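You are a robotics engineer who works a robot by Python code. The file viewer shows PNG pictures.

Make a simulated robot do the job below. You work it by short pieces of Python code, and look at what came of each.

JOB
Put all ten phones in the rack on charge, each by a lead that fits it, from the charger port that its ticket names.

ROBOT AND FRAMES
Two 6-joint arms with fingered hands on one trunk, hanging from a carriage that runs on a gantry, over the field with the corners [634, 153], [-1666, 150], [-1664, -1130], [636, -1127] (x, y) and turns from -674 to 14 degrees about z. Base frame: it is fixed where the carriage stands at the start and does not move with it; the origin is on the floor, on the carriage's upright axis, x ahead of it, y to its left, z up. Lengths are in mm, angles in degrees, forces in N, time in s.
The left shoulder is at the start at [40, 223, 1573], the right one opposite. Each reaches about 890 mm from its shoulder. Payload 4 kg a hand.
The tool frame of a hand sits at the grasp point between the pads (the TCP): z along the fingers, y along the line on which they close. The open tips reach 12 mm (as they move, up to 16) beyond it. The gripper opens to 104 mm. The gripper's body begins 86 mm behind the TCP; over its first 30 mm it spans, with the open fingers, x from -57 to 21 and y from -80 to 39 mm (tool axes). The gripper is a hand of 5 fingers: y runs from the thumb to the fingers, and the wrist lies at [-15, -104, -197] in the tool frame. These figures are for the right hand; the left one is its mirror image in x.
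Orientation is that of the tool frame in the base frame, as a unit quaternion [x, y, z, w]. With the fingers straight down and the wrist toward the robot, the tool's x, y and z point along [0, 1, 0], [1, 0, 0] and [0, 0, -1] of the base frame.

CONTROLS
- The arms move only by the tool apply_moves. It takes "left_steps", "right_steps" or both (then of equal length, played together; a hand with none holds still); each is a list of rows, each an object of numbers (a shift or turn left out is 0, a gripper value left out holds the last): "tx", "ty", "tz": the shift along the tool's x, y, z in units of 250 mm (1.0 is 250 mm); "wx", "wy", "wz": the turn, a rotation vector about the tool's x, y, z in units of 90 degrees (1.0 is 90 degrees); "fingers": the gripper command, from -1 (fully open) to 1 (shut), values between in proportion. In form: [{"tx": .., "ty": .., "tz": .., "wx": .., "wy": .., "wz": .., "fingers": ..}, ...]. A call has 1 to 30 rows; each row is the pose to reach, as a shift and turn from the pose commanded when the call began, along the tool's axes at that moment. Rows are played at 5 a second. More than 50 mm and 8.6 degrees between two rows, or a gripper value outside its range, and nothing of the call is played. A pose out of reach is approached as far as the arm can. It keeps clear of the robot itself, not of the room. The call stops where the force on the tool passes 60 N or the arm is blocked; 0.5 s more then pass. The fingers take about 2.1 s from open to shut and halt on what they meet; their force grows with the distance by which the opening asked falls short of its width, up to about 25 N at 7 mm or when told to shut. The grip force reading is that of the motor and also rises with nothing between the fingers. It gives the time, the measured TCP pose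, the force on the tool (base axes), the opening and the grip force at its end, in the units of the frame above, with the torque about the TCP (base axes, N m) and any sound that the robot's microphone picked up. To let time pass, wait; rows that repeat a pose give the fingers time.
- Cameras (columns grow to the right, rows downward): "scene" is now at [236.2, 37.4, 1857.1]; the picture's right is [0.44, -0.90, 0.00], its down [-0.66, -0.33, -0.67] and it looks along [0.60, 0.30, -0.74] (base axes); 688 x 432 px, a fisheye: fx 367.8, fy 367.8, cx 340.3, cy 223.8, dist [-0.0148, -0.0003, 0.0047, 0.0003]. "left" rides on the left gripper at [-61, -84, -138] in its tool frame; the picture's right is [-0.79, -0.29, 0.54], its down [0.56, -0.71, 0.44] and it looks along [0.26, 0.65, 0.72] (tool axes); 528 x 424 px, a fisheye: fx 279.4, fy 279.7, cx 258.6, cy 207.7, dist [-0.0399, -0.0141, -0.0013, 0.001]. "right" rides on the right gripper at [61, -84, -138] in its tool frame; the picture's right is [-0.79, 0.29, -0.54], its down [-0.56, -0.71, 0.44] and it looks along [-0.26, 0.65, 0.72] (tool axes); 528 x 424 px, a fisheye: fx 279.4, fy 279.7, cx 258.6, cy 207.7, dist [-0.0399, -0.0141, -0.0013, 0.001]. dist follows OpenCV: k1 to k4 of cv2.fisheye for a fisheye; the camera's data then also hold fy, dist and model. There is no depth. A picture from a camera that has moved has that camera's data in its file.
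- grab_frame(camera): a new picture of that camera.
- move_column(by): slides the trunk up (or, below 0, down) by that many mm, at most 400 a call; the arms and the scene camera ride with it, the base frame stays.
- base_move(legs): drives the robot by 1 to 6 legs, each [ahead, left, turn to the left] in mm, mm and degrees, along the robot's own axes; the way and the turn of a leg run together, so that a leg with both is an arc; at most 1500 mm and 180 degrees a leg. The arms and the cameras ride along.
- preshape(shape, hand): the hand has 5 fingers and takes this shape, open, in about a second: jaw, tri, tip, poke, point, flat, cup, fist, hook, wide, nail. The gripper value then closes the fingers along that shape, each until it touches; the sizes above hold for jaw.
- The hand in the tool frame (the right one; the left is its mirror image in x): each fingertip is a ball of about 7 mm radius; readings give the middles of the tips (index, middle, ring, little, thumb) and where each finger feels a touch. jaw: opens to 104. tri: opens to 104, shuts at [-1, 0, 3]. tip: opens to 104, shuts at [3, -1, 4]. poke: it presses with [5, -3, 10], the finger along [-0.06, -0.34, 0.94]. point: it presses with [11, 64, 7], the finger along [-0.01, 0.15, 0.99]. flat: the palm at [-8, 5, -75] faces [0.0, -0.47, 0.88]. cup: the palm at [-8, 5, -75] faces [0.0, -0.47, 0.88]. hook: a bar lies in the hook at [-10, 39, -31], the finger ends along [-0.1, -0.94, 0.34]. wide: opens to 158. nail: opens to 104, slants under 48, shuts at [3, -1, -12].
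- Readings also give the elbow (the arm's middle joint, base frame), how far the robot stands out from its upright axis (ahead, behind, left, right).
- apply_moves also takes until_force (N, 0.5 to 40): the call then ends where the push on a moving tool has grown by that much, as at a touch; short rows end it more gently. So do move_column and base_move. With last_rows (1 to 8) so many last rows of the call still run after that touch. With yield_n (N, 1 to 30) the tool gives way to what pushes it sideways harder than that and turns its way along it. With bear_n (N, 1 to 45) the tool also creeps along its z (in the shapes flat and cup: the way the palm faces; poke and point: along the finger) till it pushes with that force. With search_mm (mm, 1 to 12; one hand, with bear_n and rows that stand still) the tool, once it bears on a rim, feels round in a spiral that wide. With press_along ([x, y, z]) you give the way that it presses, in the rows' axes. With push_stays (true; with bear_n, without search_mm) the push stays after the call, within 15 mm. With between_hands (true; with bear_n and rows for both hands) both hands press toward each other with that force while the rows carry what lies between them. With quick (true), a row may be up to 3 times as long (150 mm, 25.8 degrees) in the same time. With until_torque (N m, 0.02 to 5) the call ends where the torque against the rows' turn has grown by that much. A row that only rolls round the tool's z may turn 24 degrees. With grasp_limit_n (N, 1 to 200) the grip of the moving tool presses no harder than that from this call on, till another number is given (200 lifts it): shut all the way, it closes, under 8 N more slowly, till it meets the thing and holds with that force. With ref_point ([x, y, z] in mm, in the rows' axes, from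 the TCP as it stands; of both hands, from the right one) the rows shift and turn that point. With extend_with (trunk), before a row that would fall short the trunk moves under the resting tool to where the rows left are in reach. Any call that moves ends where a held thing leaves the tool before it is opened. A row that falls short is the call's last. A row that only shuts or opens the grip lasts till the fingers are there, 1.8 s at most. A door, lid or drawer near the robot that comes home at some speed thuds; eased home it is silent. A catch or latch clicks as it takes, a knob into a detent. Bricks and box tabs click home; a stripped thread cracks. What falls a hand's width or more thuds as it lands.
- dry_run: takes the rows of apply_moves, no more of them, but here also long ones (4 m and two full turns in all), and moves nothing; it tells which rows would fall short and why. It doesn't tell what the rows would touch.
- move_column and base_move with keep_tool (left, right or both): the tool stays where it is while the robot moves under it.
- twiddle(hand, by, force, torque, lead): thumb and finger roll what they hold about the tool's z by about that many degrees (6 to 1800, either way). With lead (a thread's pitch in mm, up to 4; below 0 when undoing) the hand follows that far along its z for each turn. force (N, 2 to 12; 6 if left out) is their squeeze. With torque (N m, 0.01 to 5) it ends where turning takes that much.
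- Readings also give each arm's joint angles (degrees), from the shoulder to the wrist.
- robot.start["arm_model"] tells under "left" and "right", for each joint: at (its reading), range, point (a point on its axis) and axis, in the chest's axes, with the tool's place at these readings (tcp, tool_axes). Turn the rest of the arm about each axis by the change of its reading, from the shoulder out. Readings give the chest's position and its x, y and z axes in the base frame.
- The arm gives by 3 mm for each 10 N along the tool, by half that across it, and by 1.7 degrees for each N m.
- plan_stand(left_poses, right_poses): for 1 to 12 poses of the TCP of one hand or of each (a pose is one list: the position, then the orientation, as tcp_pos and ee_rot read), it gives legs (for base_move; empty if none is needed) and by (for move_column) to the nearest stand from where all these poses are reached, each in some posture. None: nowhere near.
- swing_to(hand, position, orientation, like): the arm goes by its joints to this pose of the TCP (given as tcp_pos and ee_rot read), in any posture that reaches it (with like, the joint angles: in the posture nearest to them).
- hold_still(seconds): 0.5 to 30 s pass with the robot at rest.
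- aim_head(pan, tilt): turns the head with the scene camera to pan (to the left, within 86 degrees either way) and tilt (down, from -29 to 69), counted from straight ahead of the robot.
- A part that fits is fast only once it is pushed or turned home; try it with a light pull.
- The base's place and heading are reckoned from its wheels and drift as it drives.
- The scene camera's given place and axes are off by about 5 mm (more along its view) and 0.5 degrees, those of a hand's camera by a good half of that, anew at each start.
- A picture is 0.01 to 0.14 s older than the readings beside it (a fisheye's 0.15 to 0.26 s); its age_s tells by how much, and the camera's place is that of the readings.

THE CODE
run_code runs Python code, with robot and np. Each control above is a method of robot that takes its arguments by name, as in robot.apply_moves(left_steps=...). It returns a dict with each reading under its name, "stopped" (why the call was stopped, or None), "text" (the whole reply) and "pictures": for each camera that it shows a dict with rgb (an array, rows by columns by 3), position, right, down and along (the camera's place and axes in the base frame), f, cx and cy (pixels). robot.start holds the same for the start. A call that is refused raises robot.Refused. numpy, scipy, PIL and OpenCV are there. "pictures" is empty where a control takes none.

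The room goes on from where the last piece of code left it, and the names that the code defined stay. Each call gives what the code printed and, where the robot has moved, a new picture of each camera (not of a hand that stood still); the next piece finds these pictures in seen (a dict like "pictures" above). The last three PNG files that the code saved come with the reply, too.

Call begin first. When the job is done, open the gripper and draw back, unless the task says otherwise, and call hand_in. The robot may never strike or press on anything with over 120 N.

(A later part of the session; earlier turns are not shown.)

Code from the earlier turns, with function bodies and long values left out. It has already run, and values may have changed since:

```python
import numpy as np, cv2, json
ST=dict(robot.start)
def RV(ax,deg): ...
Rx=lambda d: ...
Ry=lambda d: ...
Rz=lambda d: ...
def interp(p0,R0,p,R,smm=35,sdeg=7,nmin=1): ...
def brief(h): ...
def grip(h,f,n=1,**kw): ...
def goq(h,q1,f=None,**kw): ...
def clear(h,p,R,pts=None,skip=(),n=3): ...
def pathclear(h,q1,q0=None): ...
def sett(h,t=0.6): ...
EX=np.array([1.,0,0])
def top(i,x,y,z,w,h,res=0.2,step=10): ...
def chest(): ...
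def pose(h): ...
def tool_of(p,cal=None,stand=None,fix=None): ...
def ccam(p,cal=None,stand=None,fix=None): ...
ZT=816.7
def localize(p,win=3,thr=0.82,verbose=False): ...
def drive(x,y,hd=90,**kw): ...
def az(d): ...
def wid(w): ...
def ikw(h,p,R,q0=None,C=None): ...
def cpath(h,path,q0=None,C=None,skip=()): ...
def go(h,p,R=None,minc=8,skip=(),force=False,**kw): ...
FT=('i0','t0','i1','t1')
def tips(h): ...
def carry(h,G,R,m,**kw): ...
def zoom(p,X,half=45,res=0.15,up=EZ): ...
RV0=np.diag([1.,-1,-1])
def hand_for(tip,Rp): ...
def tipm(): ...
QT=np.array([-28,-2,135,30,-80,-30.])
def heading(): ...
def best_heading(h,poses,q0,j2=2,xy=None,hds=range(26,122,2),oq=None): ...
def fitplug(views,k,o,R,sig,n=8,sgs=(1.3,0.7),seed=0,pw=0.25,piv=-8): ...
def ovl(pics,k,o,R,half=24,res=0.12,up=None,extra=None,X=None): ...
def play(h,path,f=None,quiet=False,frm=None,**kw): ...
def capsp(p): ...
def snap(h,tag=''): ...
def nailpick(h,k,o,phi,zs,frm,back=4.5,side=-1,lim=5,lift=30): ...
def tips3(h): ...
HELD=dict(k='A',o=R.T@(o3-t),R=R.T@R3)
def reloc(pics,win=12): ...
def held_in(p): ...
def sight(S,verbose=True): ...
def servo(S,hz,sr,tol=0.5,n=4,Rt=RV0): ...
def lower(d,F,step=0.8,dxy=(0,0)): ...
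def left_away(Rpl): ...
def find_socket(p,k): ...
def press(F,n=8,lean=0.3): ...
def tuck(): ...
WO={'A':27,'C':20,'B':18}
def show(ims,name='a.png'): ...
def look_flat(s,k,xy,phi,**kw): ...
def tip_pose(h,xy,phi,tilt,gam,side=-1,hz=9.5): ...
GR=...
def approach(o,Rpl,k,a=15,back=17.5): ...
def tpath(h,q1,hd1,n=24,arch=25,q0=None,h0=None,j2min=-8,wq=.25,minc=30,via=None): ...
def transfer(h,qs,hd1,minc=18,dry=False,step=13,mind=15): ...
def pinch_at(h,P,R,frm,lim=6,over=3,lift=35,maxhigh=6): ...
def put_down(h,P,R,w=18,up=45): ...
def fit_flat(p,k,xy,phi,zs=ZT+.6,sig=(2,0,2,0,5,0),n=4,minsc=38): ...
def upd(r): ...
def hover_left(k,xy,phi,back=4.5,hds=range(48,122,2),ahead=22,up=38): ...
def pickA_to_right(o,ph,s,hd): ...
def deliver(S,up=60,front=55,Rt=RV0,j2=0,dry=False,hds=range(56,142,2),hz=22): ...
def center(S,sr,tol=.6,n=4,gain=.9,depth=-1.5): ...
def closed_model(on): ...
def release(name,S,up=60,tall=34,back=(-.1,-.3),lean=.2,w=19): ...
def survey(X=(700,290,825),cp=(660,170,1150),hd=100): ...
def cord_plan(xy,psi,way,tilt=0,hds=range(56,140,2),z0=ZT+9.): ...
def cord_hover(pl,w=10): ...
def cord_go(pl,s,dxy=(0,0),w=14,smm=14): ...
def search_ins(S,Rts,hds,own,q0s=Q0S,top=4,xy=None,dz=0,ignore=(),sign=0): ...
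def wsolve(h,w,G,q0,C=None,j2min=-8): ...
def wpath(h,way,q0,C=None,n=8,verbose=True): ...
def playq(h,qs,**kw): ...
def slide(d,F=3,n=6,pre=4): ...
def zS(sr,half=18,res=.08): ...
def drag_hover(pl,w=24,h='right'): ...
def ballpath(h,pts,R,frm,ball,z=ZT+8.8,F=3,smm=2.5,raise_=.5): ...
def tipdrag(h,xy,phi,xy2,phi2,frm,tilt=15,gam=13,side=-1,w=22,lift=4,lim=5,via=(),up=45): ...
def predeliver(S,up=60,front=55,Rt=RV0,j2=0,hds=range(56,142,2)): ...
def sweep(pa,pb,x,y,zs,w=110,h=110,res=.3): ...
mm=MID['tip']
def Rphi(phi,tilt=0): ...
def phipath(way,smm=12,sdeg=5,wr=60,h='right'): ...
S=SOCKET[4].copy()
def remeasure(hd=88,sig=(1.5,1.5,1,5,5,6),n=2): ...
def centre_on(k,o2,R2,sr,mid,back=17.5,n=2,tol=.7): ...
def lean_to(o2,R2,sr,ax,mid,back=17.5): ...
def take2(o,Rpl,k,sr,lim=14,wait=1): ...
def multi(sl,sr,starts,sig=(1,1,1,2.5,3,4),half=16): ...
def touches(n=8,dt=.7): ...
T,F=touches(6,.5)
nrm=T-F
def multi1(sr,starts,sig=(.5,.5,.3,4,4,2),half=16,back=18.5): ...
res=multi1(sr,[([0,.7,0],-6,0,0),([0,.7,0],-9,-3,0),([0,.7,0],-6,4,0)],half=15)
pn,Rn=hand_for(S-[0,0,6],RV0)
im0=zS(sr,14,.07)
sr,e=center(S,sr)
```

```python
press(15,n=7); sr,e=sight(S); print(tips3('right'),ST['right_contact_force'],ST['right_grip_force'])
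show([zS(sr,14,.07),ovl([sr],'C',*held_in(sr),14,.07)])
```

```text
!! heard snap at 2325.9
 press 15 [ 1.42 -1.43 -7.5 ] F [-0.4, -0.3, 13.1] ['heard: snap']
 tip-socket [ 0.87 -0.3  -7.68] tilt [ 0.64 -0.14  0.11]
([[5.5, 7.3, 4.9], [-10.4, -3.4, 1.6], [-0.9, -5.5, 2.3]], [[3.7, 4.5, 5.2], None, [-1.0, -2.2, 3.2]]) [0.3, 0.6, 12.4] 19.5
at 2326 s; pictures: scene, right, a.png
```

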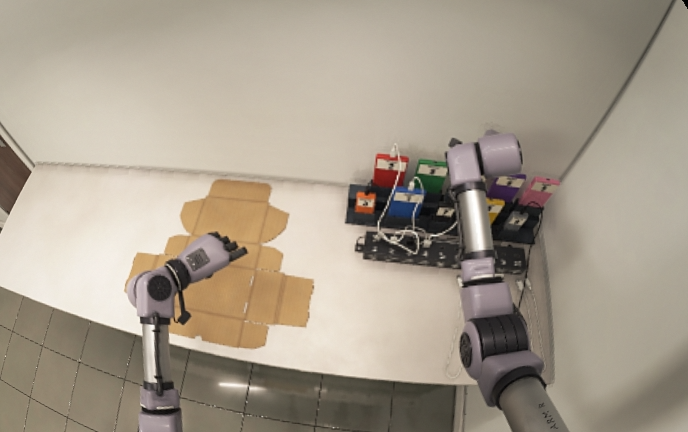

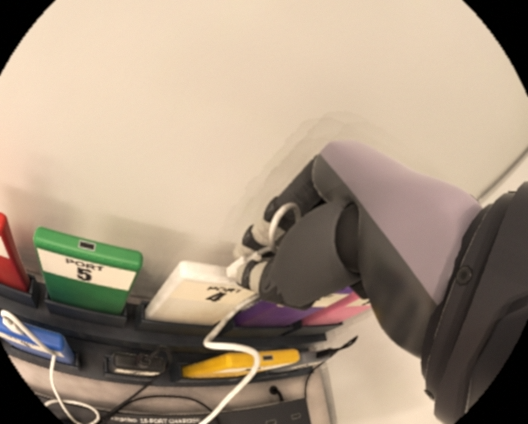

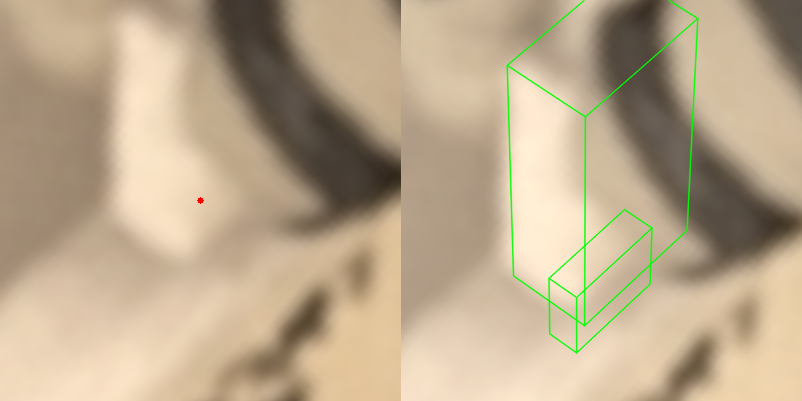

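```python
press(18,n=4); sr,e=sight(S); print(tips3('right'))
s=release('C4',S,up=45,tall=44,w=14); show([zoom(s,S+[0,0,15],35,.1)[0]])
```

```text
press 18 [-0.4 -0.2 -1.1] F [-1.9, 0.3, 18.6] []
 tip-socket [ 1.32 -0.21 -9.05] tilt [ 0.97 -0.14 -0.01]
([[5.1, 6.9, 6.3], [-10.4, -3.4, 1.6], [-0.9, -5.5, 2.3]], [[5.1, 3.9, 4.5], None, [-1.5, -2.2, 3.1]])
 unloaded [-1.1  1.1  4.3] 3
 open [-0.1, -0.6, -0.3] ([[6.9, 13.5, 3.7], [-9.3, 13.6, 4.1], [-0.2, -14.2, 3.2]], None)
right: p=[ 733.18  499.23 1086.88] F=[0.4, -0.5, -0.6] w=15.6 gf=0.1 q=[ 43.9   3.7  68.7 -19.9 -72.8  34. ] stop=None None
at 2337 s; pictures: scene, right, a.png
```

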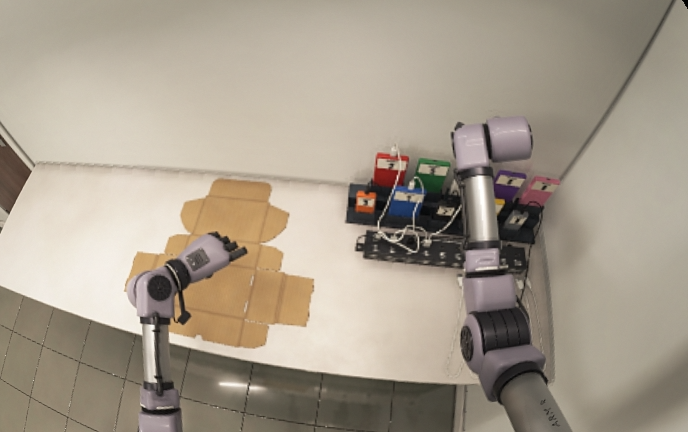

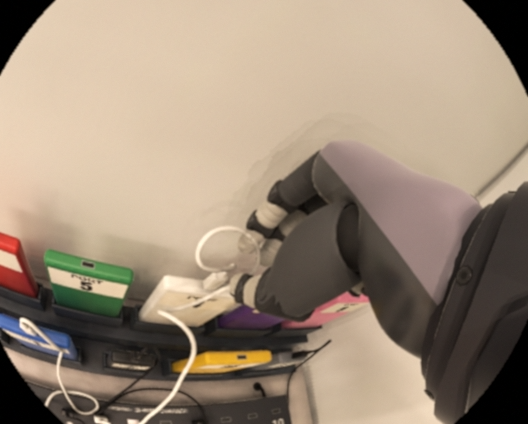

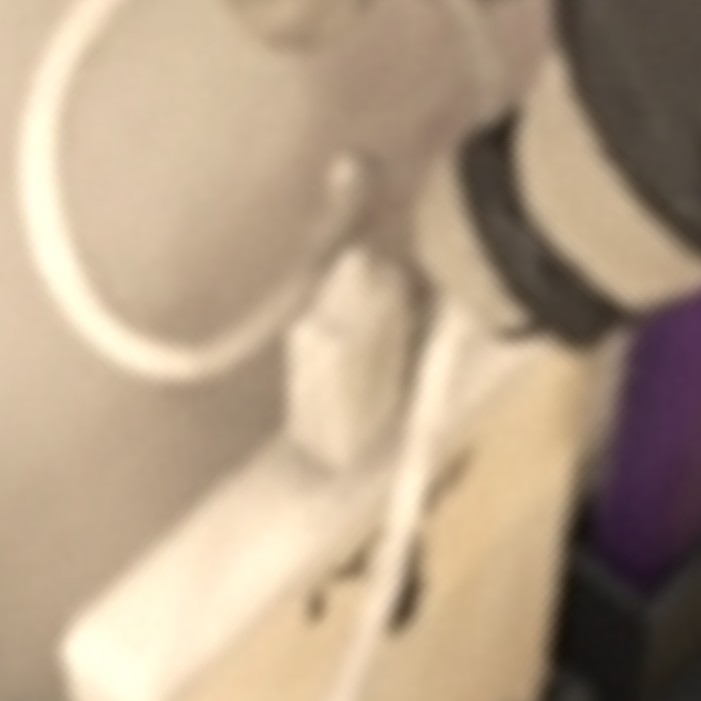

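```python
closed_model(False); p,R=pose('right'); play('right',interp(p,R,p+[0,-6,40],R,smm=12)+interp(p+[0,-6,40],R,p+[10,-130,30],R,smm=25),until_force=5); s0=snap('right'); localize(s0,3); print(brief('right'))
s=survey(X=(860,260,820),cp=(790,130,1100),hd=94)
show([zoom(s0,S+[0,0,10],60,.2)[0],top(s,860,250,ZT+3,280,280,0.4,20)])
```

```text
right: p=[ 742.6   368.59 1117.75] F=[0.3, 0.1, -0.5] w=15.6 gf=0.1 q=[ 27.5   2.9 105.8 -20.  -92.5  27.8] stop=None
look right q [ -2.  21. 117.  10. -75.   6.] tcp [860. 226. 975.] cam [ 790.  130. 1100.] pix [175. 275.] [(70, 'side', 'wrist')]
 plan [[762, 318, 1063], [842, 278, 1063], [860, 226, 975]] (70, 'side', 'wrist') 413 j2 3
stand [-0.47 -0.23  0.06] n [14] rms 0.34
at 2352 s; pictures: scene, right, left, a.png
```

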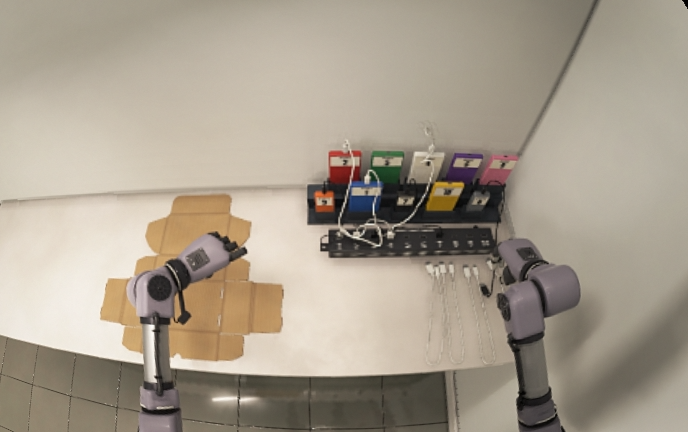

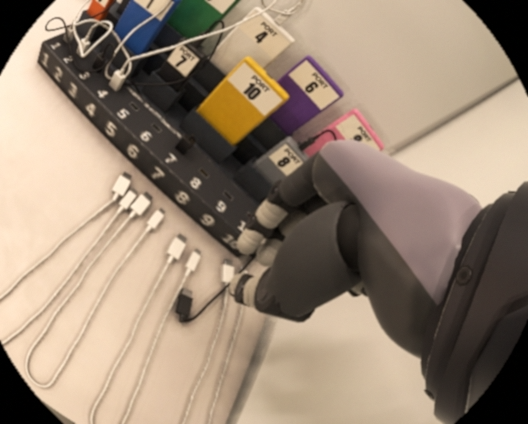

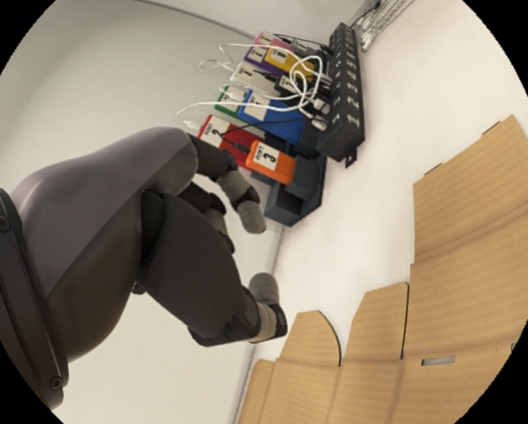

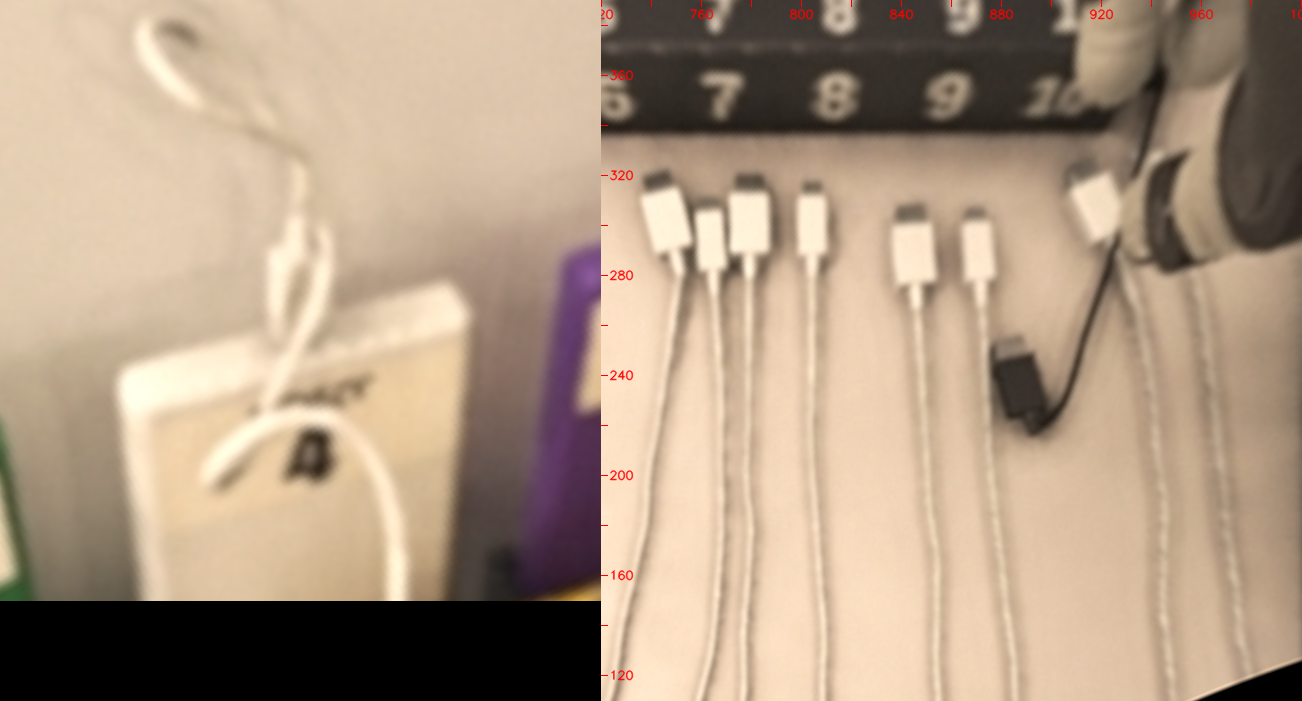

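```python
P,R=tip_pose('right',(886,239),107,0,13,1); b=best_heading('right',[(P,R),(P+[0,0,45],R),(P+[-15,50,150],R)],[10,5,80,-30,-75,75],j2=4,hds=range(80,110,2)); print(b,clear('right',P,R,skip=FT))
q,e=ikw('right',P+[-6,-10,45],R,b[2],(chest()[0],Rz(b[1])))
s=drag_hover((b[1],q,P,R),22); o,ph,R2=look_flat(s,'A',(887,236),107,sig=(3,0,3,0,6,0),minsc=15)
```

```text
(np.float64(16.71525278422285), 94, array([  26.,    2.,   80.,  -36., -102.,   80.])) [(37, 'table', 'm'), (60, 'side', 'i2'), (77, 'chg', 'i2')]
 plan [[882, 225, 875]] (46, 'table', 'i0') 401 j2 2
stand [ 0.12 -0.99  0.01] n [5] rms 0.14
 flat A [882.07 246.09 821.2 ] 100.5 [ 3.01 -0.09 -6.5 ] [60.4 60.4 60.4 60.4]
at 2360 s; pictures: scene, right, a.png
```

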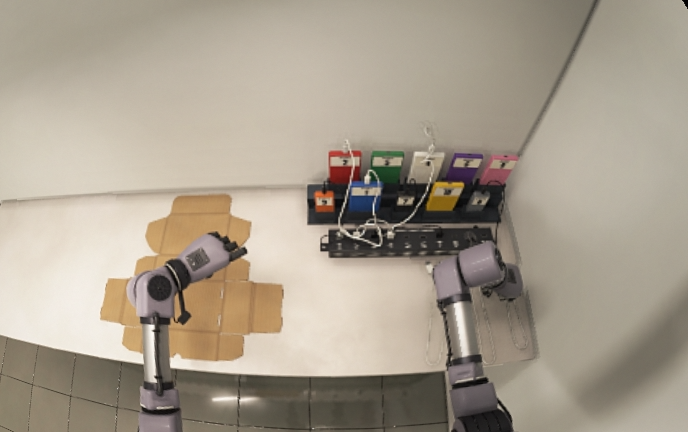

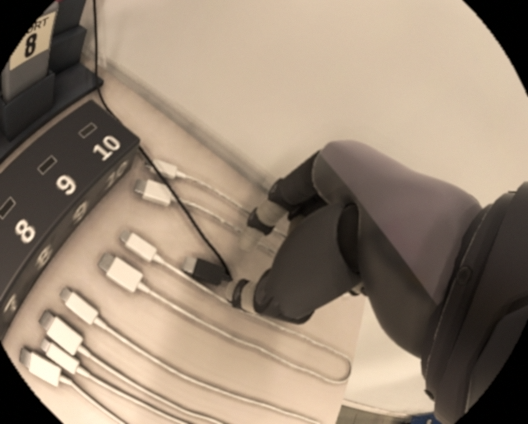

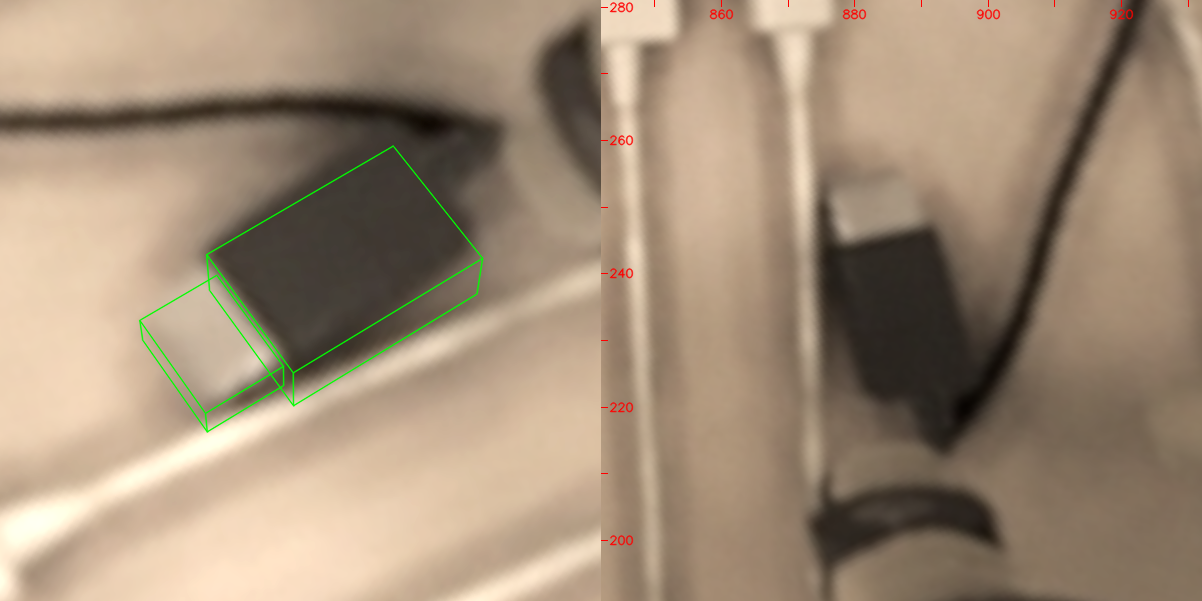

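```python
grip('right',wid(21),2); P,R=tip_pose('right',(883.6,236.8),106,0,13,1)
s1,s2=pinch_at('right',P,R,tool_of(s),lim=6,lift=32)
show([zoom(x,tool_of(x)[0],40,.15)[0] for x in(s1,s2)])
```

```text
down [-0.24 -0.25 -1.09] True None
 shut 3.5 6.4 ([[6.1, 10.7, 4.9], [-1.7, -14.1, 4.0]], [[5.0, 5.4, 6.2], [-0.3, -8.7, 4.9]])
 lift 3.4 6.0 ([[6.1, 10.7, 4.9], [-1.7, -14.1, 4.0]], [[5.2, 6.3, 5.2], [0.1, -8.8, 6.1]])
at 2368 s; pictures: scene, right, a.png
```

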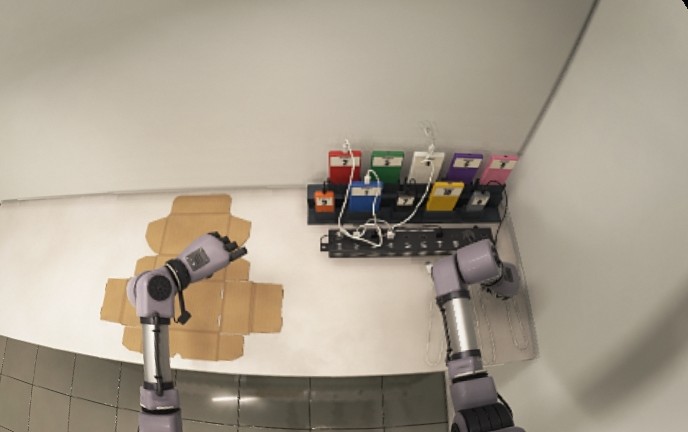

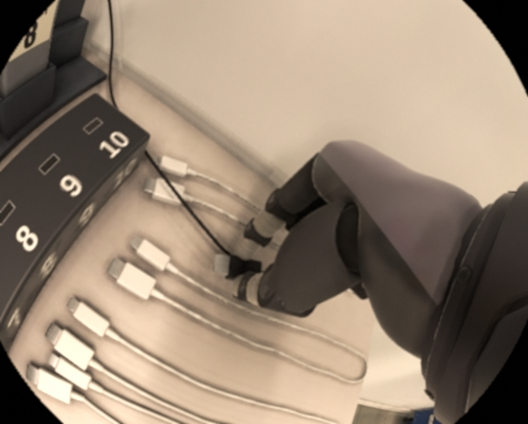

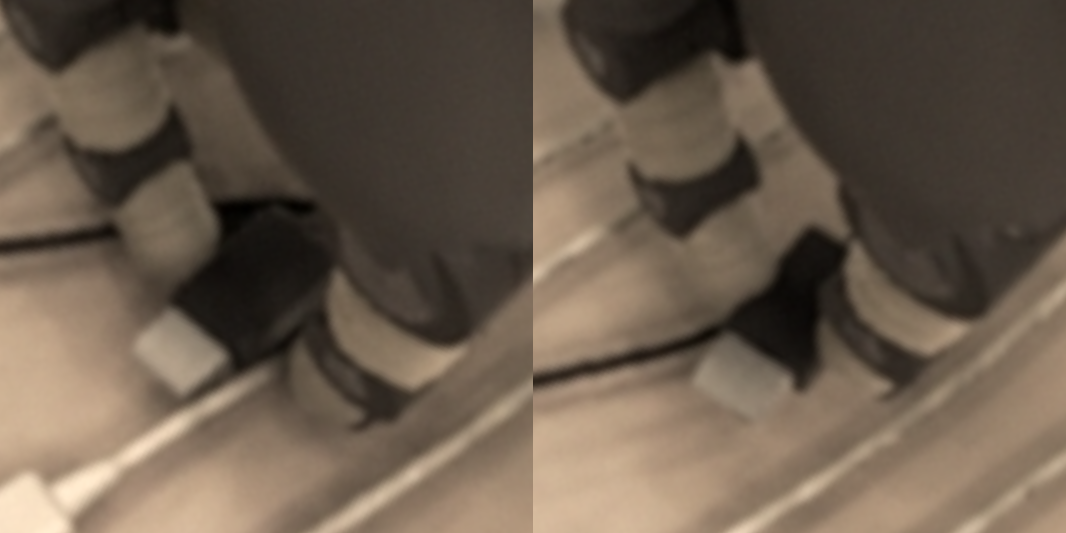

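```python
def Rs1(phi): return tip_pose('right',(0,0),phi,0,13,1)[1]
p,R0=pose('right'); P1=np.array([880,285,ZT+165])-Rs1(118)@mm
print(cpath('right',interp(p,R0,P1,Rs1(118),20,5)))
go('right',P1,Rs1(118),smm=14); sett('right',.6); print(tips('right')); s=snap('right')
Pd,Rd=tip_pose('right',(592,248),165,0,13,1); b=best_heading('right',[(Pd,Rd),(Pd+[0,0,110],Rd)],[5,0,90,-20,-80,30],j2=3,hds=range(100,136,2)); print(b)
qd,e=ikw('right',Pd+[25,10,110],Rd,b[2],(chest()[0],Rz(b[1]))); qs=tpath('right',qd,b[1],arch=10); transfer('right',qs,b[1],step=7,dry=True)
```

```text
{'E': np.float64(0.3), 'j2': 3, 'mg': 17, 'cl': (50, 'table', 'i0'), 'q': array([ 23.,   4.,  86., -33., -98.,  70.])}
([[6.1, 10.7, 4.9], [-1.7, -14.1, 4.0]], [[4.9, 6.6, 4.8], [-0.4, -8.6, 6.1]])
(np.float64(2.265128153225466), 128, array([-10.,   3., 118., -30., -91.,  62.]))
 plan [[888, 265, 987], [822, 305, 987], [836, 261, 982], [770, 295, 982], [783, 257, 974], [719, 285, 974], [731, 254, 961], [667, 275, 961], [679, 250, 946], [616, 265, 946], [621, 257, 940]] (63, 'side', 'i2') 416 j2 4
at 2371 s; pictures: scene, right
```

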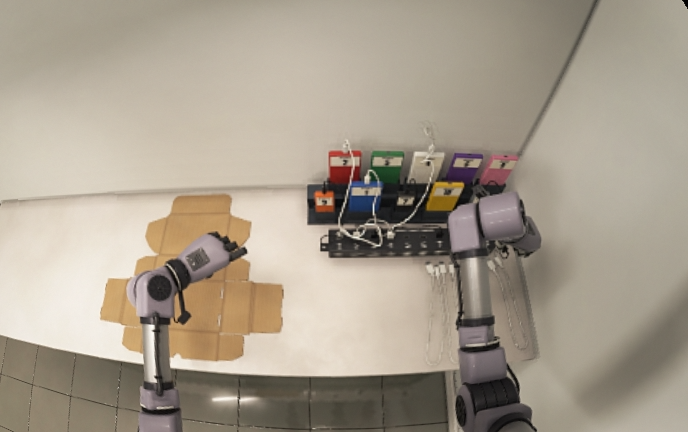

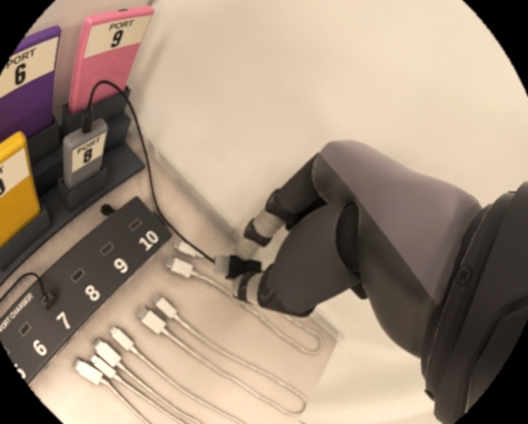

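```python
transfer('right',qs,b[1],step=7); sett('right',.6); s=snap('right'); reloc([s]); print(tips('right'),brief('right'))
```

```text
plan [[888, 265, 987], [822, 305, 987], [836, 261, 982], [770, 295, 982], [783, 257, 974], [719, 285, 974], [731, 254, 961], [667, 275, 961], [679, 250, 946], [616, 265, 946], [621, 257, 940]] (63, 'side', 'i2') 416 j2 4
stand [-2.06 -0.82  0.02] n [13] rms 0.68
([[6.1, 10.7, 4.9], [-1.7, -14.1, 4.0]], [[4.5, 5.8, 5.5], [0.0, -10.4, 5.8]]) right: p=[619.46 257.64 939.04] F=[-0.2, 0.6, -0.2] w=3.3 gf=6.3 q=[-11.9  10.5 119.  -24.  -92.1  65.7] stop=None
at 2385 s; pictures: scene, right, left
```

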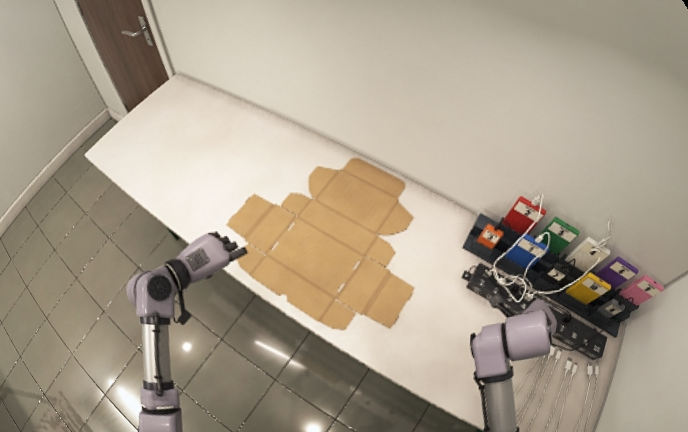

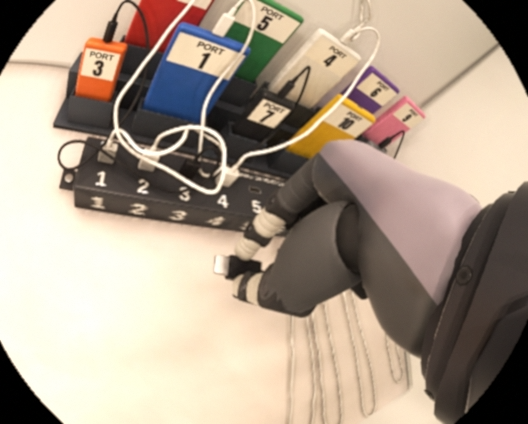

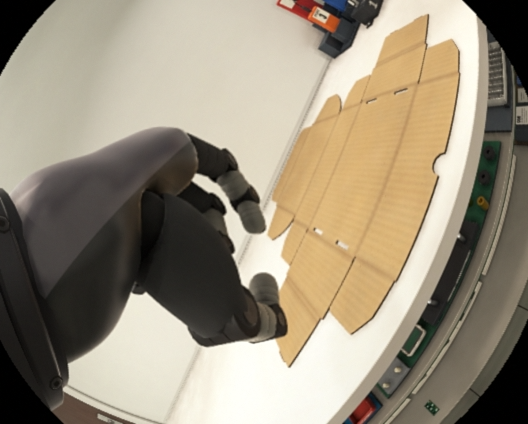

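```python
put_down('right',Pd,Rd,w=24,up=70); s=snap('right'); localize(s,3); print(brief('right'))
show([top(s,630,260,ZT+4,200,160,.25,20)])
```

```text
> ['stopped in row 7 (right hand): the held thing left the tool; the commanded pose is now the measured one']
 put [ 9.75  5.01 40.39] None
right: p=[605.38 251.93 940.42] F=[-0.5, -0.4, -0.1] w=25.8 gf=0.0 q=[-10.7   6.6 118.7 -27.4 -92.   63.4] stop=None
at 2391 s; pictures: scene, right, a.png
```

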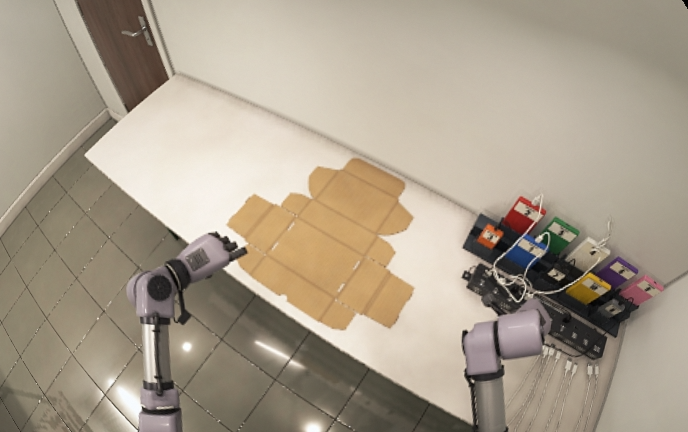

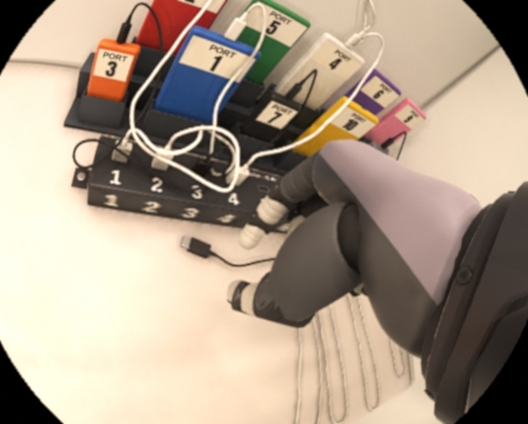

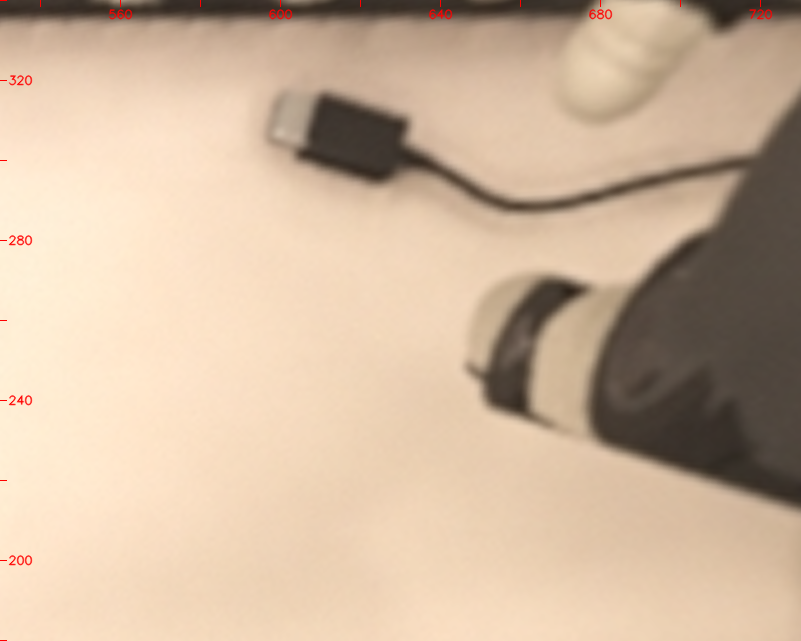

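```python
o,ph,R2=fit_flat(s,'A',(618,306),163,sig=(3,0,3,0,6,0),minsc=15); cA=o-az(ph)*11.25
ball=np.array([5.2,-.2,3.6]); closed_model(True)
for roll in(15,25,32):
    R=RV(az(ph),-roll)@tip_pose('right',(0,0),ph,0,0,1)[1]; G=np.r_[(cA+az(ph-90)*17)[:2],ZT+8]; P=G-R@ball
    print(roll,R[:,2].round(2),clear('right',P,R,skip=FT,n=2),cpath('right',[(P+[0,0,40],R),(P,R),(P+[-25,-65,0],R)],skip=FT))
    R=RV(az(ph),roll)@tip_pose('right',(0,0),ph,0,0,1)[1]; P=G-R@ball
    print(-roll,R[:,2].round(2),clear('right',P,R,skip=FT,n=2),cpath('right',[(P+[0,0,40],R),(P,R),(P+[-25,-65,0],R)],skip=FT))
```

```text
flat A [606.17 307.66 821.2 ] 162.9 [ 1.88  0.55 -0.07] [67.2 67.2 67.2 66.7]
15 [ 0.08  0.25 -0.97] [(0, 'chg', 'm'), (23, 'A4', 'm')] {'E': np.float64(0.2), 'j2': 2, 'mg': 25, 'cl': (0, 'chg', 'm'), 'q': array([-19.,   2.,  95., -51., -54.,  79.])}
-15 [-0.08 -0.25 -0.97] [(-11, 'chg', 'm'), (0, 'A4', 'i3')] {'E': np.float64(0.2), 'j2': 14, 'mg': 32, 'cl': (-11, 'chg', 'm'), 'q': array([-11.,  14., 102.,  -5., -80.,  59.])}
25 [ 0.12  0.4  -0.91] [(5, 'chg', 'm'), (24, 'table', 't2')] {'E': np.float64(0.2), 'j2': 1, 'mg': 24, 'cl': (5, 'chg', 'm'), 'q': array([-21.,   1.,  89., -70., -50.,  95.])}
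-25 [-0.12 -0.4  -0.91] [(-13, 'chg', 'l'), (-9, 'A4', 'i3')] {'E': np.float64(0.0), 'j2': 19, 'mg': 27, 'cl': (-13, 'chg', 'l'), 'q': array([ -7.,  19., 100.,   9., -86.,  58.])}
32 [ 0.16  0.51 -0.85] [(9, 'chg', 'm'), (18, 'table', 't2')] {'E': np.float64(0.2), 'j2': 1, 'mg': 24, 'cl': (9, 'chg', 'm'), 'q': array([-21.,   1.,  84., -83., -50., 108.])}
-32 [-0.16 -0.51 -0.85] [(-13, 'chg', 'l'), (-6, 'A4', 'mk')] {'E': np.float64(0.1), 'j2': 22, 'mg': 23, 'cl': (-13, 'chg', 'l'), 'q': array([ -4.,  22.,  97.,  18., -90.,  58.])}
at 2391 s; pictures: none, as the robot has not moved
```

```python
G=np.r_[(cA+az(ph-90)*16.5)[:2],ZT+8]; print(G)
for yaw in(100,115,130):
  for tilt in(12,22):
    R=RV(EX,tilt)@tip_pose('right',(0,0),yaw,0,0,1)[1]; P=G-R@ball
    print(yaw,tilt,R[:,2].round(2),clear('right',P,R,skip=('i0','t0','mt'),n=2),cpath('right',[(P+[0,0,40],R),(P,R),(P+[-25,-65,0],R)],skip=FT))
```

```text
[621.76 320.14 824.7 ]
100 12 [-0.    0.21 -0.98] [(4, 'chg', 'i1'), (16, 'table', 't1')] {'E': np.float64(0.2), 'j2': -2, 'mg': 16, 'cl': (9, 'chg', 'i2'), 'q': array([ -3.,  -2.,  86., -41., -94., 123.])}
100 22 [-0.    0.37 -0.93] [(8, 'chg', 'i1'), (13, 'table', 't1')] {'E': np.float64(0.2), 'j2': -4, 'mg': 19, 'cl': (16, 'chg', 'i2'), 'q': array([ -6.,  -4.,  86., -50., -86., 132.])}
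115 12 [-0.    0.21 -0.98] [(1, 'chg', 'i1'), (15, 'table', 't1')] {'E': np.float64(0.2), 'j2': -2, 'mg': 21, 'cl': (6, 'chg', 'i2'), 'q': array([ -7.,  -2.,  89., -46., -85., 112.])}
115 22 [-0.    0.37 -0.93] [(5, 'chg', 'i1'), (12, 'table', 't1')] {'E': np.float64(0.2), 'j2': -4, 'mg': 19, 'cl': (12, 'chg', 'i2'), 'q': array([-11.,  -4.,  88., -55., -77., 122.])}
130 12 [-0.    0.21 -0.98] [(-1, 'chg', 'i1'), (14, 'table', 't1')] {'E': np.float64(0.2), 'j2': -2, 'mg': 21, 'cl': (4, 'chg', 'i2'), 'q': array([-11.,  -2.,  92., -48., -75., 101.])}
130 22 [-0.    0.37 -0.93] [(2, 'chg', 'i1'), (10, 'table', 't1')] {'E': np.float64(0.2), 'j2': -3, 'mg': 20, 'cl': (10, 'chg', 'i2'), 'q': array([-15.,  -3.,  89., -59., -67., 114.])}
at 2391 s; pictures: none, as the robot has not moved
```

```python
upd(robot.preshape(shape='poke',hand='right'))
R=RV(EX,22)@tip_pose('right',(0,0),100,0,0,1)[1]; P=G-R@ball
q,e=ikw('right',P+[0,-12,45],R,[-6,-4,86,-50,-86,132]); print(np.round(q),pathclear('right',q)); goq('right',q); sett('right',.6); s=snap('right'); localize(s,3); print(s['fix'])
o,ph,R2=fit_flat(s,'A',cA[:2],ph,sig=(2,0,2,0,4,0),minsc=15); cA=o-az(ph)*11.25; b0=(cA-az(ph)*1.5+az(ph-90)*16.5)[:2]; print(b0)
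s=ballpath('right',[b0,b0+az(ph+90)[:2]*68],R,tool_of(s),ball,z=ZT+8,F=3,smm=3,raise_=.8)
p,R0=pose('right'); play('right',[(p+[0,3,z],R0) for z in(5,16,32,50)]); sett('right',.5); s=snap('right'); localize(s,3); closed_model(False)
show([top(s,610,270,ZT+4,140,140,.2,20)])
```

```text
[ -3.   4.  91. -42. -92. 125.] (20, 'chg', 'i0')
[ 0.72  0.48  0.37  0.09  0.21 -0.15]
 flat A [606.75 308.8  821.2 ] 162.1 [-1.09 -0.23 -0.85] [73.6 73.6 70.3 70.2]
[623.96 320.57]
 down [ 0.35  0.52 -1.21] [[1.3, 1.7, 10.2], None, None, None, None]
 ball [624.6  320.28 823.71]
right: p=[604.43 250.12 826.97] F=[0.0, 0.5, -0.4] w=0.1 gf=0.0 q=[ -6.6  -3.1  87.1 -48.4 -86.2 131.1] stop=None None
at 2407 s; pictures: scene, right, a.png
```

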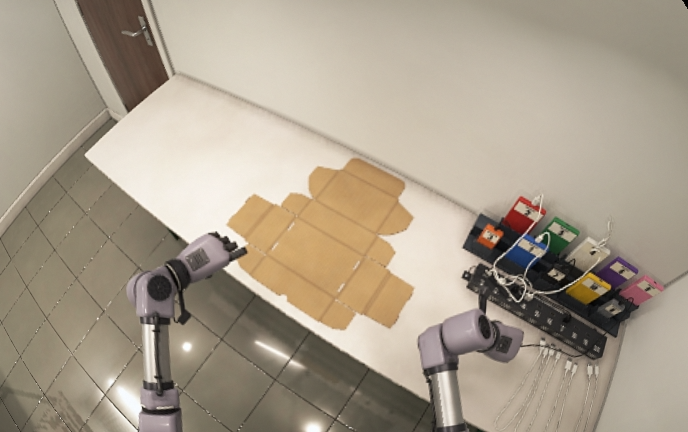

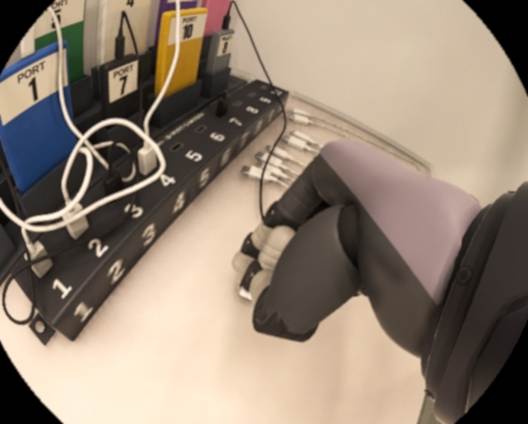

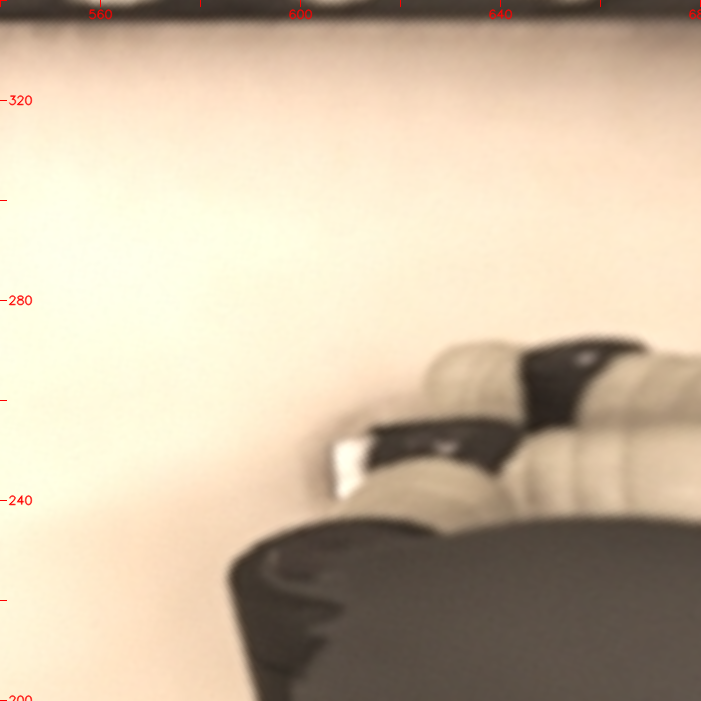

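```python
import inspect
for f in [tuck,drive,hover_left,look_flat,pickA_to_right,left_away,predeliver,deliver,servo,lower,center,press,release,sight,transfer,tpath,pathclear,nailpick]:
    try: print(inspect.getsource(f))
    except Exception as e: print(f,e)
print(brief() if callable(brief) else '')
```

```text
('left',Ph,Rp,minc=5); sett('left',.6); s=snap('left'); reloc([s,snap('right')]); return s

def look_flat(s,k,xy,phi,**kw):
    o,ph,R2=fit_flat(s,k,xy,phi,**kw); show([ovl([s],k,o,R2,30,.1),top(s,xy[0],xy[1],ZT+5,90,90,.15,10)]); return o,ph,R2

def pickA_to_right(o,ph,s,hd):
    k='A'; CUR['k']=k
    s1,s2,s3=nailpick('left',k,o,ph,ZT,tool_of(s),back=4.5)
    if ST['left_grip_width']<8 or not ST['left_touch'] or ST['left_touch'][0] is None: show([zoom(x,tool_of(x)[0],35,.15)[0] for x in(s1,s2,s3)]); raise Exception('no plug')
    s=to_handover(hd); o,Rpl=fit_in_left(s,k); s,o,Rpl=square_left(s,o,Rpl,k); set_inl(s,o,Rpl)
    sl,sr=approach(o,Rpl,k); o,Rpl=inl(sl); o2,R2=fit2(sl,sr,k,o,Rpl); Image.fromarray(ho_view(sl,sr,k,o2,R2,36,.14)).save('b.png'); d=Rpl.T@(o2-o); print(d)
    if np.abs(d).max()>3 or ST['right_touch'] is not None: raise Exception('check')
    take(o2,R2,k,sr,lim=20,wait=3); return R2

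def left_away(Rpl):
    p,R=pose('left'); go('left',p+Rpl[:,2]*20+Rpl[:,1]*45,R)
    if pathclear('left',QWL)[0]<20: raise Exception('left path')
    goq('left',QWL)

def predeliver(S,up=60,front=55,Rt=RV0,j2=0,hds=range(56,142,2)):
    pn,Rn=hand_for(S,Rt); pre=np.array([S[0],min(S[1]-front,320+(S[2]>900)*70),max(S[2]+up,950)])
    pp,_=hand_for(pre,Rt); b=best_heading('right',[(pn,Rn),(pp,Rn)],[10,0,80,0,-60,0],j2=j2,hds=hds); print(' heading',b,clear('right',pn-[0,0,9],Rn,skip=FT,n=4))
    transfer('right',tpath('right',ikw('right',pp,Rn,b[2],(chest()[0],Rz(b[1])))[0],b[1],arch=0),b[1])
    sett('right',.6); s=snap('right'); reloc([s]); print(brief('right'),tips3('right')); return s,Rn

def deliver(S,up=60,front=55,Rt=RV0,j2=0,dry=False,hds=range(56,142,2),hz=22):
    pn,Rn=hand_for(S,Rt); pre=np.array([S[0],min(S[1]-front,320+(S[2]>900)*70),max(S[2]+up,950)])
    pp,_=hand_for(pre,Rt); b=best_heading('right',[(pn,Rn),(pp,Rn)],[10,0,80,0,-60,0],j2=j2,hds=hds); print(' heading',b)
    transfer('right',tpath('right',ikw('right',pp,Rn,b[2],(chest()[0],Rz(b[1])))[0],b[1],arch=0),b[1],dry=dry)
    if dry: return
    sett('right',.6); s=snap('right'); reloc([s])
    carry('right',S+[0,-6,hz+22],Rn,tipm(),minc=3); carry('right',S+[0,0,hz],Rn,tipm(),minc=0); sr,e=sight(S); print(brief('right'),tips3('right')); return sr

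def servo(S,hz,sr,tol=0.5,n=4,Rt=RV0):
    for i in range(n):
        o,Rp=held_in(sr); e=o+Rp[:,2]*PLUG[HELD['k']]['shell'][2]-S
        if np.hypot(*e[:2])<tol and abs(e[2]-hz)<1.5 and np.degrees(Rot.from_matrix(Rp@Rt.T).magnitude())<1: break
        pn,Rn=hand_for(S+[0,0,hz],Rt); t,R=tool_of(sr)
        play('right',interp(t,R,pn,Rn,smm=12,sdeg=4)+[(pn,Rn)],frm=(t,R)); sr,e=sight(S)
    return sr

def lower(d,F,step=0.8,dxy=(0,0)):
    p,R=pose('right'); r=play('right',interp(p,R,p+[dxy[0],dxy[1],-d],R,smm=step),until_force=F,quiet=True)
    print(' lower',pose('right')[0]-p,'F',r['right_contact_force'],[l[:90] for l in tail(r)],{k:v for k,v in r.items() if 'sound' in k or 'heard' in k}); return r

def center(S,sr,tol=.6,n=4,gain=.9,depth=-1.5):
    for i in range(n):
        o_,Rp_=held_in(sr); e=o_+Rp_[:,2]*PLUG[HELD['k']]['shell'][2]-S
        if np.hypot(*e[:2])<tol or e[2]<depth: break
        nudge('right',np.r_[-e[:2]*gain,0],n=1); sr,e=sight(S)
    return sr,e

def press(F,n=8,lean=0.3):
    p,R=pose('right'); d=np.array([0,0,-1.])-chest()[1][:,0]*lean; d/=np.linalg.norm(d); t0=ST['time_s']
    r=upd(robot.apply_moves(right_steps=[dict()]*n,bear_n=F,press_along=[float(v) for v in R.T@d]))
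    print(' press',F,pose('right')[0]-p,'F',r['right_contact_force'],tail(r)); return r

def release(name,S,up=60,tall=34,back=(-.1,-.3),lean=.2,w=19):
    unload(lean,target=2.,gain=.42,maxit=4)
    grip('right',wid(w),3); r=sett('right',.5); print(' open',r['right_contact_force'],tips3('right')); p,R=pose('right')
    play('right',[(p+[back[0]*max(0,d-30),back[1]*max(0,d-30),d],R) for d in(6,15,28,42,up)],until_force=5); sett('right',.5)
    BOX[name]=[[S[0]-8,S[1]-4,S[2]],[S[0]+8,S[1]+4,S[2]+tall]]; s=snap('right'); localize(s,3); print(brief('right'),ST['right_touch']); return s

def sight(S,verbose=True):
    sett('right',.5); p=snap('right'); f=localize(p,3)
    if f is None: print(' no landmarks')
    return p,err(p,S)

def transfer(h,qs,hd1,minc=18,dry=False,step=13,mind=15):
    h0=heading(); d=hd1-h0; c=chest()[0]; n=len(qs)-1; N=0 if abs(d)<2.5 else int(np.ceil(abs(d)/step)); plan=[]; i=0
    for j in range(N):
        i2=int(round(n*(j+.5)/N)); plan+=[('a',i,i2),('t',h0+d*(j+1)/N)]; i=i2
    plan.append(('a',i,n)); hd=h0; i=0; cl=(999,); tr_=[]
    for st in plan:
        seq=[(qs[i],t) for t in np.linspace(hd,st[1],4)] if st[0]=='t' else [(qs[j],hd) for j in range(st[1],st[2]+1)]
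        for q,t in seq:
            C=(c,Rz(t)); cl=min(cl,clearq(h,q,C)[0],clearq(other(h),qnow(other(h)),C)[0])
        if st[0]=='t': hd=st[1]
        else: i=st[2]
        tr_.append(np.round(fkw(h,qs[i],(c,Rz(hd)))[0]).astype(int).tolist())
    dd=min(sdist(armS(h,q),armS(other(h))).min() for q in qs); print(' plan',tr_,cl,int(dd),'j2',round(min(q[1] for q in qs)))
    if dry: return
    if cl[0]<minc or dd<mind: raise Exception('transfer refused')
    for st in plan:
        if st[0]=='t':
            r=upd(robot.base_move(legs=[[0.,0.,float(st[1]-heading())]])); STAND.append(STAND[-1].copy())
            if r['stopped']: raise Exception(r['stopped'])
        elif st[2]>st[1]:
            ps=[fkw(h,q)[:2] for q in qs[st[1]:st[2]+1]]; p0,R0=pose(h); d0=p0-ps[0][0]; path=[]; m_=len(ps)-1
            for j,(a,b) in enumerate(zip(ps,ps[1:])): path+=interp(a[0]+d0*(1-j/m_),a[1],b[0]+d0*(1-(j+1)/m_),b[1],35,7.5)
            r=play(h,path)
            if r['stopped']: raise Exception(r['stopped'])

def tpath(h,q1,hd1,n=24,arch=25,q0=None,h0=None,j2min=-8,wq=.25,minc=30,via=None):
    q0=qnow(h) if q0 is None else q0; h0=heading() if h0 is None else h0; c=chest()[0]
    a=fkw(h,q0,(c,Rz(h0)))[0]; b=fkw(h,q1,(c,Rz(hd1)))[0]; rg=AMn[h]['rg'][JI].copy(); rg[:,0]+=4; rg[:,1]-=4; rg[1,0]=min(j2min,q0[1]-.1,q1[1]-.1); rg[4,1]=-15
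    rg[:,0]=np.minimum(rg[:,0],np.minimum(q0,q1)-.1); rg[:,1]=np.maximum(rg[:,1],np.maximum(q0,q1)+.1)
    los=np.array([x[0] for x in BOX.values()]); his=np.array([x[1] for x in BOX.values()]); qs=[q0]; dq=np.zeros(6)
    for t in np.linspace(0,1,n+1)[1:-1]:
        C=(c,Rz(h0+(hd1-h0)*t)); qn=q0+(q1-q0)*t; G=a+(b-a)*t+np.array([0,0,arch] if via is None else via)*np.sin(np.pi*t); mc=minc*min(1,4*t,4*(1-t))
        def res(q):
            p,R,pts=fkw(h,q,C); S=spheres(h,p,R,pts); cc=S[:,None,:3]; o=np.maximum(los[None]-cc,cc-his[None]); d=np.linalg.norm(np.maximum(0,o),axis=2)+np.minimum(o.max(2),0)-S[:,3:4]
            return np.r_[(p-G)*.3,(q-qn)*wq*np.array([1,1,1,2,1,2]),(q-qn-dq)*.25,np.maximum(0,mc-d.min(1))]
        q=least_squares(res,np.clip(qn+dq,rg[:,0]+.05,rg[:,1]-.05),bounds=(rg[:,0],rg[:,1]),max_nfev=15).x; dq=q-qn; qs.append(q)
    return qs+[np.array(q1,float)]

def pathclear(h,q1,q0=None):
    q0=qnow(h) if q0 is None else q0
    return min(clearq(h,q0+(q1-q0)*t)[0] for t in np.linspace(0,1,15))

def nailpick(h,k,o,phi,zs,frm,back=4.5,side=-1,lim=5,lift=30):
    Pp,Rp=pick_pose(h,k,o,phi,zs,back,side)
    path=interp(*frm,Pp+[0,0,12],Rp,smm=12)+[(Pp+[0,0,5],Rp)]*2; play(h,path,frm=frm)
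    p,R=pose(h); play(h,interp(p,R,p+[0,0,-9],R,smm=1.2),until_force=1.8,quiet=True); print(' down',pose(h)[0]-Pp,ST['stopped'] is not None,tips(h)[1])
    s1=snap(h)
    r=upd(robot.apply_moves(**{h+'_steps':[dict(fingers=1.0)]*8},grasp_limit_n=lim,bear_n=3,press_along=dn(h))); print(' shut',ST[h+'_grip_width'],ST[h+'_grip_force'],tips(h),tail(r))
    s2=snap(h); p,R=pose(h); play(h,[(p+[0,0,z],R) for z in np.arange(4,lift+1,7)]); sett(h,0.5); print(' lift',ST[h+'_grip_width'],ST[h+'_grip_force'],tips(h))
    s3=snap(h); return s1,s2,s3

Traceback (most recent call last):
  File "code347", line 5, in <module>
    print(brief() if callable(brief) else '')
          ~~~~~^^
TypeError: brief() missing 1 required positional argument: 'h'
at 2407 s; pictures: none, as the robot has not moved
```

```python
print(brief('right'),brief('left'),pathclear('right',QT),chest()[0],heading())
```

```text
right: p=[604.35 252.46 874.75] F=[-0.5, -0.6, 0.4] w=0.1 gf=0.0 q=[ -6.7  -3.5  96.2 -48.7 -92.2 124.4] stop=None left: p=[  2.23  57.61 933.61] F=[-0.5, -0.7, 0.0] w=26.8 gf=0.1 q=[ 10.3  11.9  95.1  60.1 -59.7 -80.2] stop=None (10, 'table', 'i0') [ 517.1  -268.49 1382.2 ] 127.87814407342428
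at 2407 s; pictures: none, as the robot has not moved
```

```python
p,R=pose('right'); go('right',p+[0,-20,90],R)
print(pathclear('right',QT))
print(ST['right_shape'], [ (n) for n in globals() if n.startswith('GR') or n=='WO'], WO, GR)
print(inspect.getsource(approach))
```

```text
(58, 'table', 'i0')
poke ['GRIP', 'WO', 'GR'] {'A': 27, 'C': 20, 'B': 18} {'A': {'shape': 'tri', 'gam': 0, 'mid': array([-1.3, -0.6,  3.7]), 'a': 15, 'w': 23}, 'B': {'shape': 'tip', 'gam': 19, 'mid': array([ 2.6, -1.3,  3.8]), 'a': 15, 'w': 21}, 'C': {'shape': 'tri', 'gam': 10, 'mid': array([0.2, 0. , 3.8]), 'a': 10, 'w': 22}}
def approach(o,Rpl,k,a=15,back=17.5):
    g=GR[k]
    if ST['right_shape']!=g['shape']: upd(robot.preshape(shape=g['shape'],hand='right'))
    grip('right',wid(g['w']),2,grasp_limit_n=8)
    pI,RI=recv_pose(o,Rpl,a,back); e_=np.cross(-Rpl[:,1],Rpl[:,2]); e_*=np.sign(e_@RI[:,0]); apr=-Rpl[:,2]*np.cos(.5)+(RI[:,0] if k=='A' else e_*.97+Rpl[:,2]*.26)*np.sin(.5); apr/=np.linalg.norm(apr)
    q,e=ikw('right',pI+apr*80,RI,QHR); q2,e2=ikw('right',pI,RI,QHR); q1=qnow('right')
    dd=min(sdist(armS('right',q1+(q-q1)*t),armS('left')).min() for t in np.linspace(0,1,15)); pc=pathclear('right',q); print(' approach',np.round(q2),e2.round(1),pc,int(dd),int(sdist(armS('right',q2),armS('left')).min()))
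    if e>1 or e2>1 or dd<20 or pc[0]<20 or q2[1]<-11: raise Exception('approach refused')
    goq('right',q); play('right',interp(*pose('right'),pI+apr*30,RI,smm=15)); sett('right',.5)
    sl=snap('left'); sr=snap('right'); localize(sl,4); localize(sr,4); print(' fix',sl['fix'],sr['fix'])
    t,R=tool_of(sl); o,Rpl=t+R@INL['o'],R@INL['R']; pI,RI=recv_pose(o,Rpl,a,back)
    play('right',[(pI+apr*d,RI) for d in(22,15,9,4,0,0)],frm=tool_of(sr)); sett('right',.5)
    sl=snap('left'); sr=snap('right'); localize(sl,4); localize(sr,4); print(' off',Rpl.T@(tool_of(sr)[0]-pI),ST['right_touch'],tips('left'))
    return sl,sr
at 2408 s; pictures: scene, right
```

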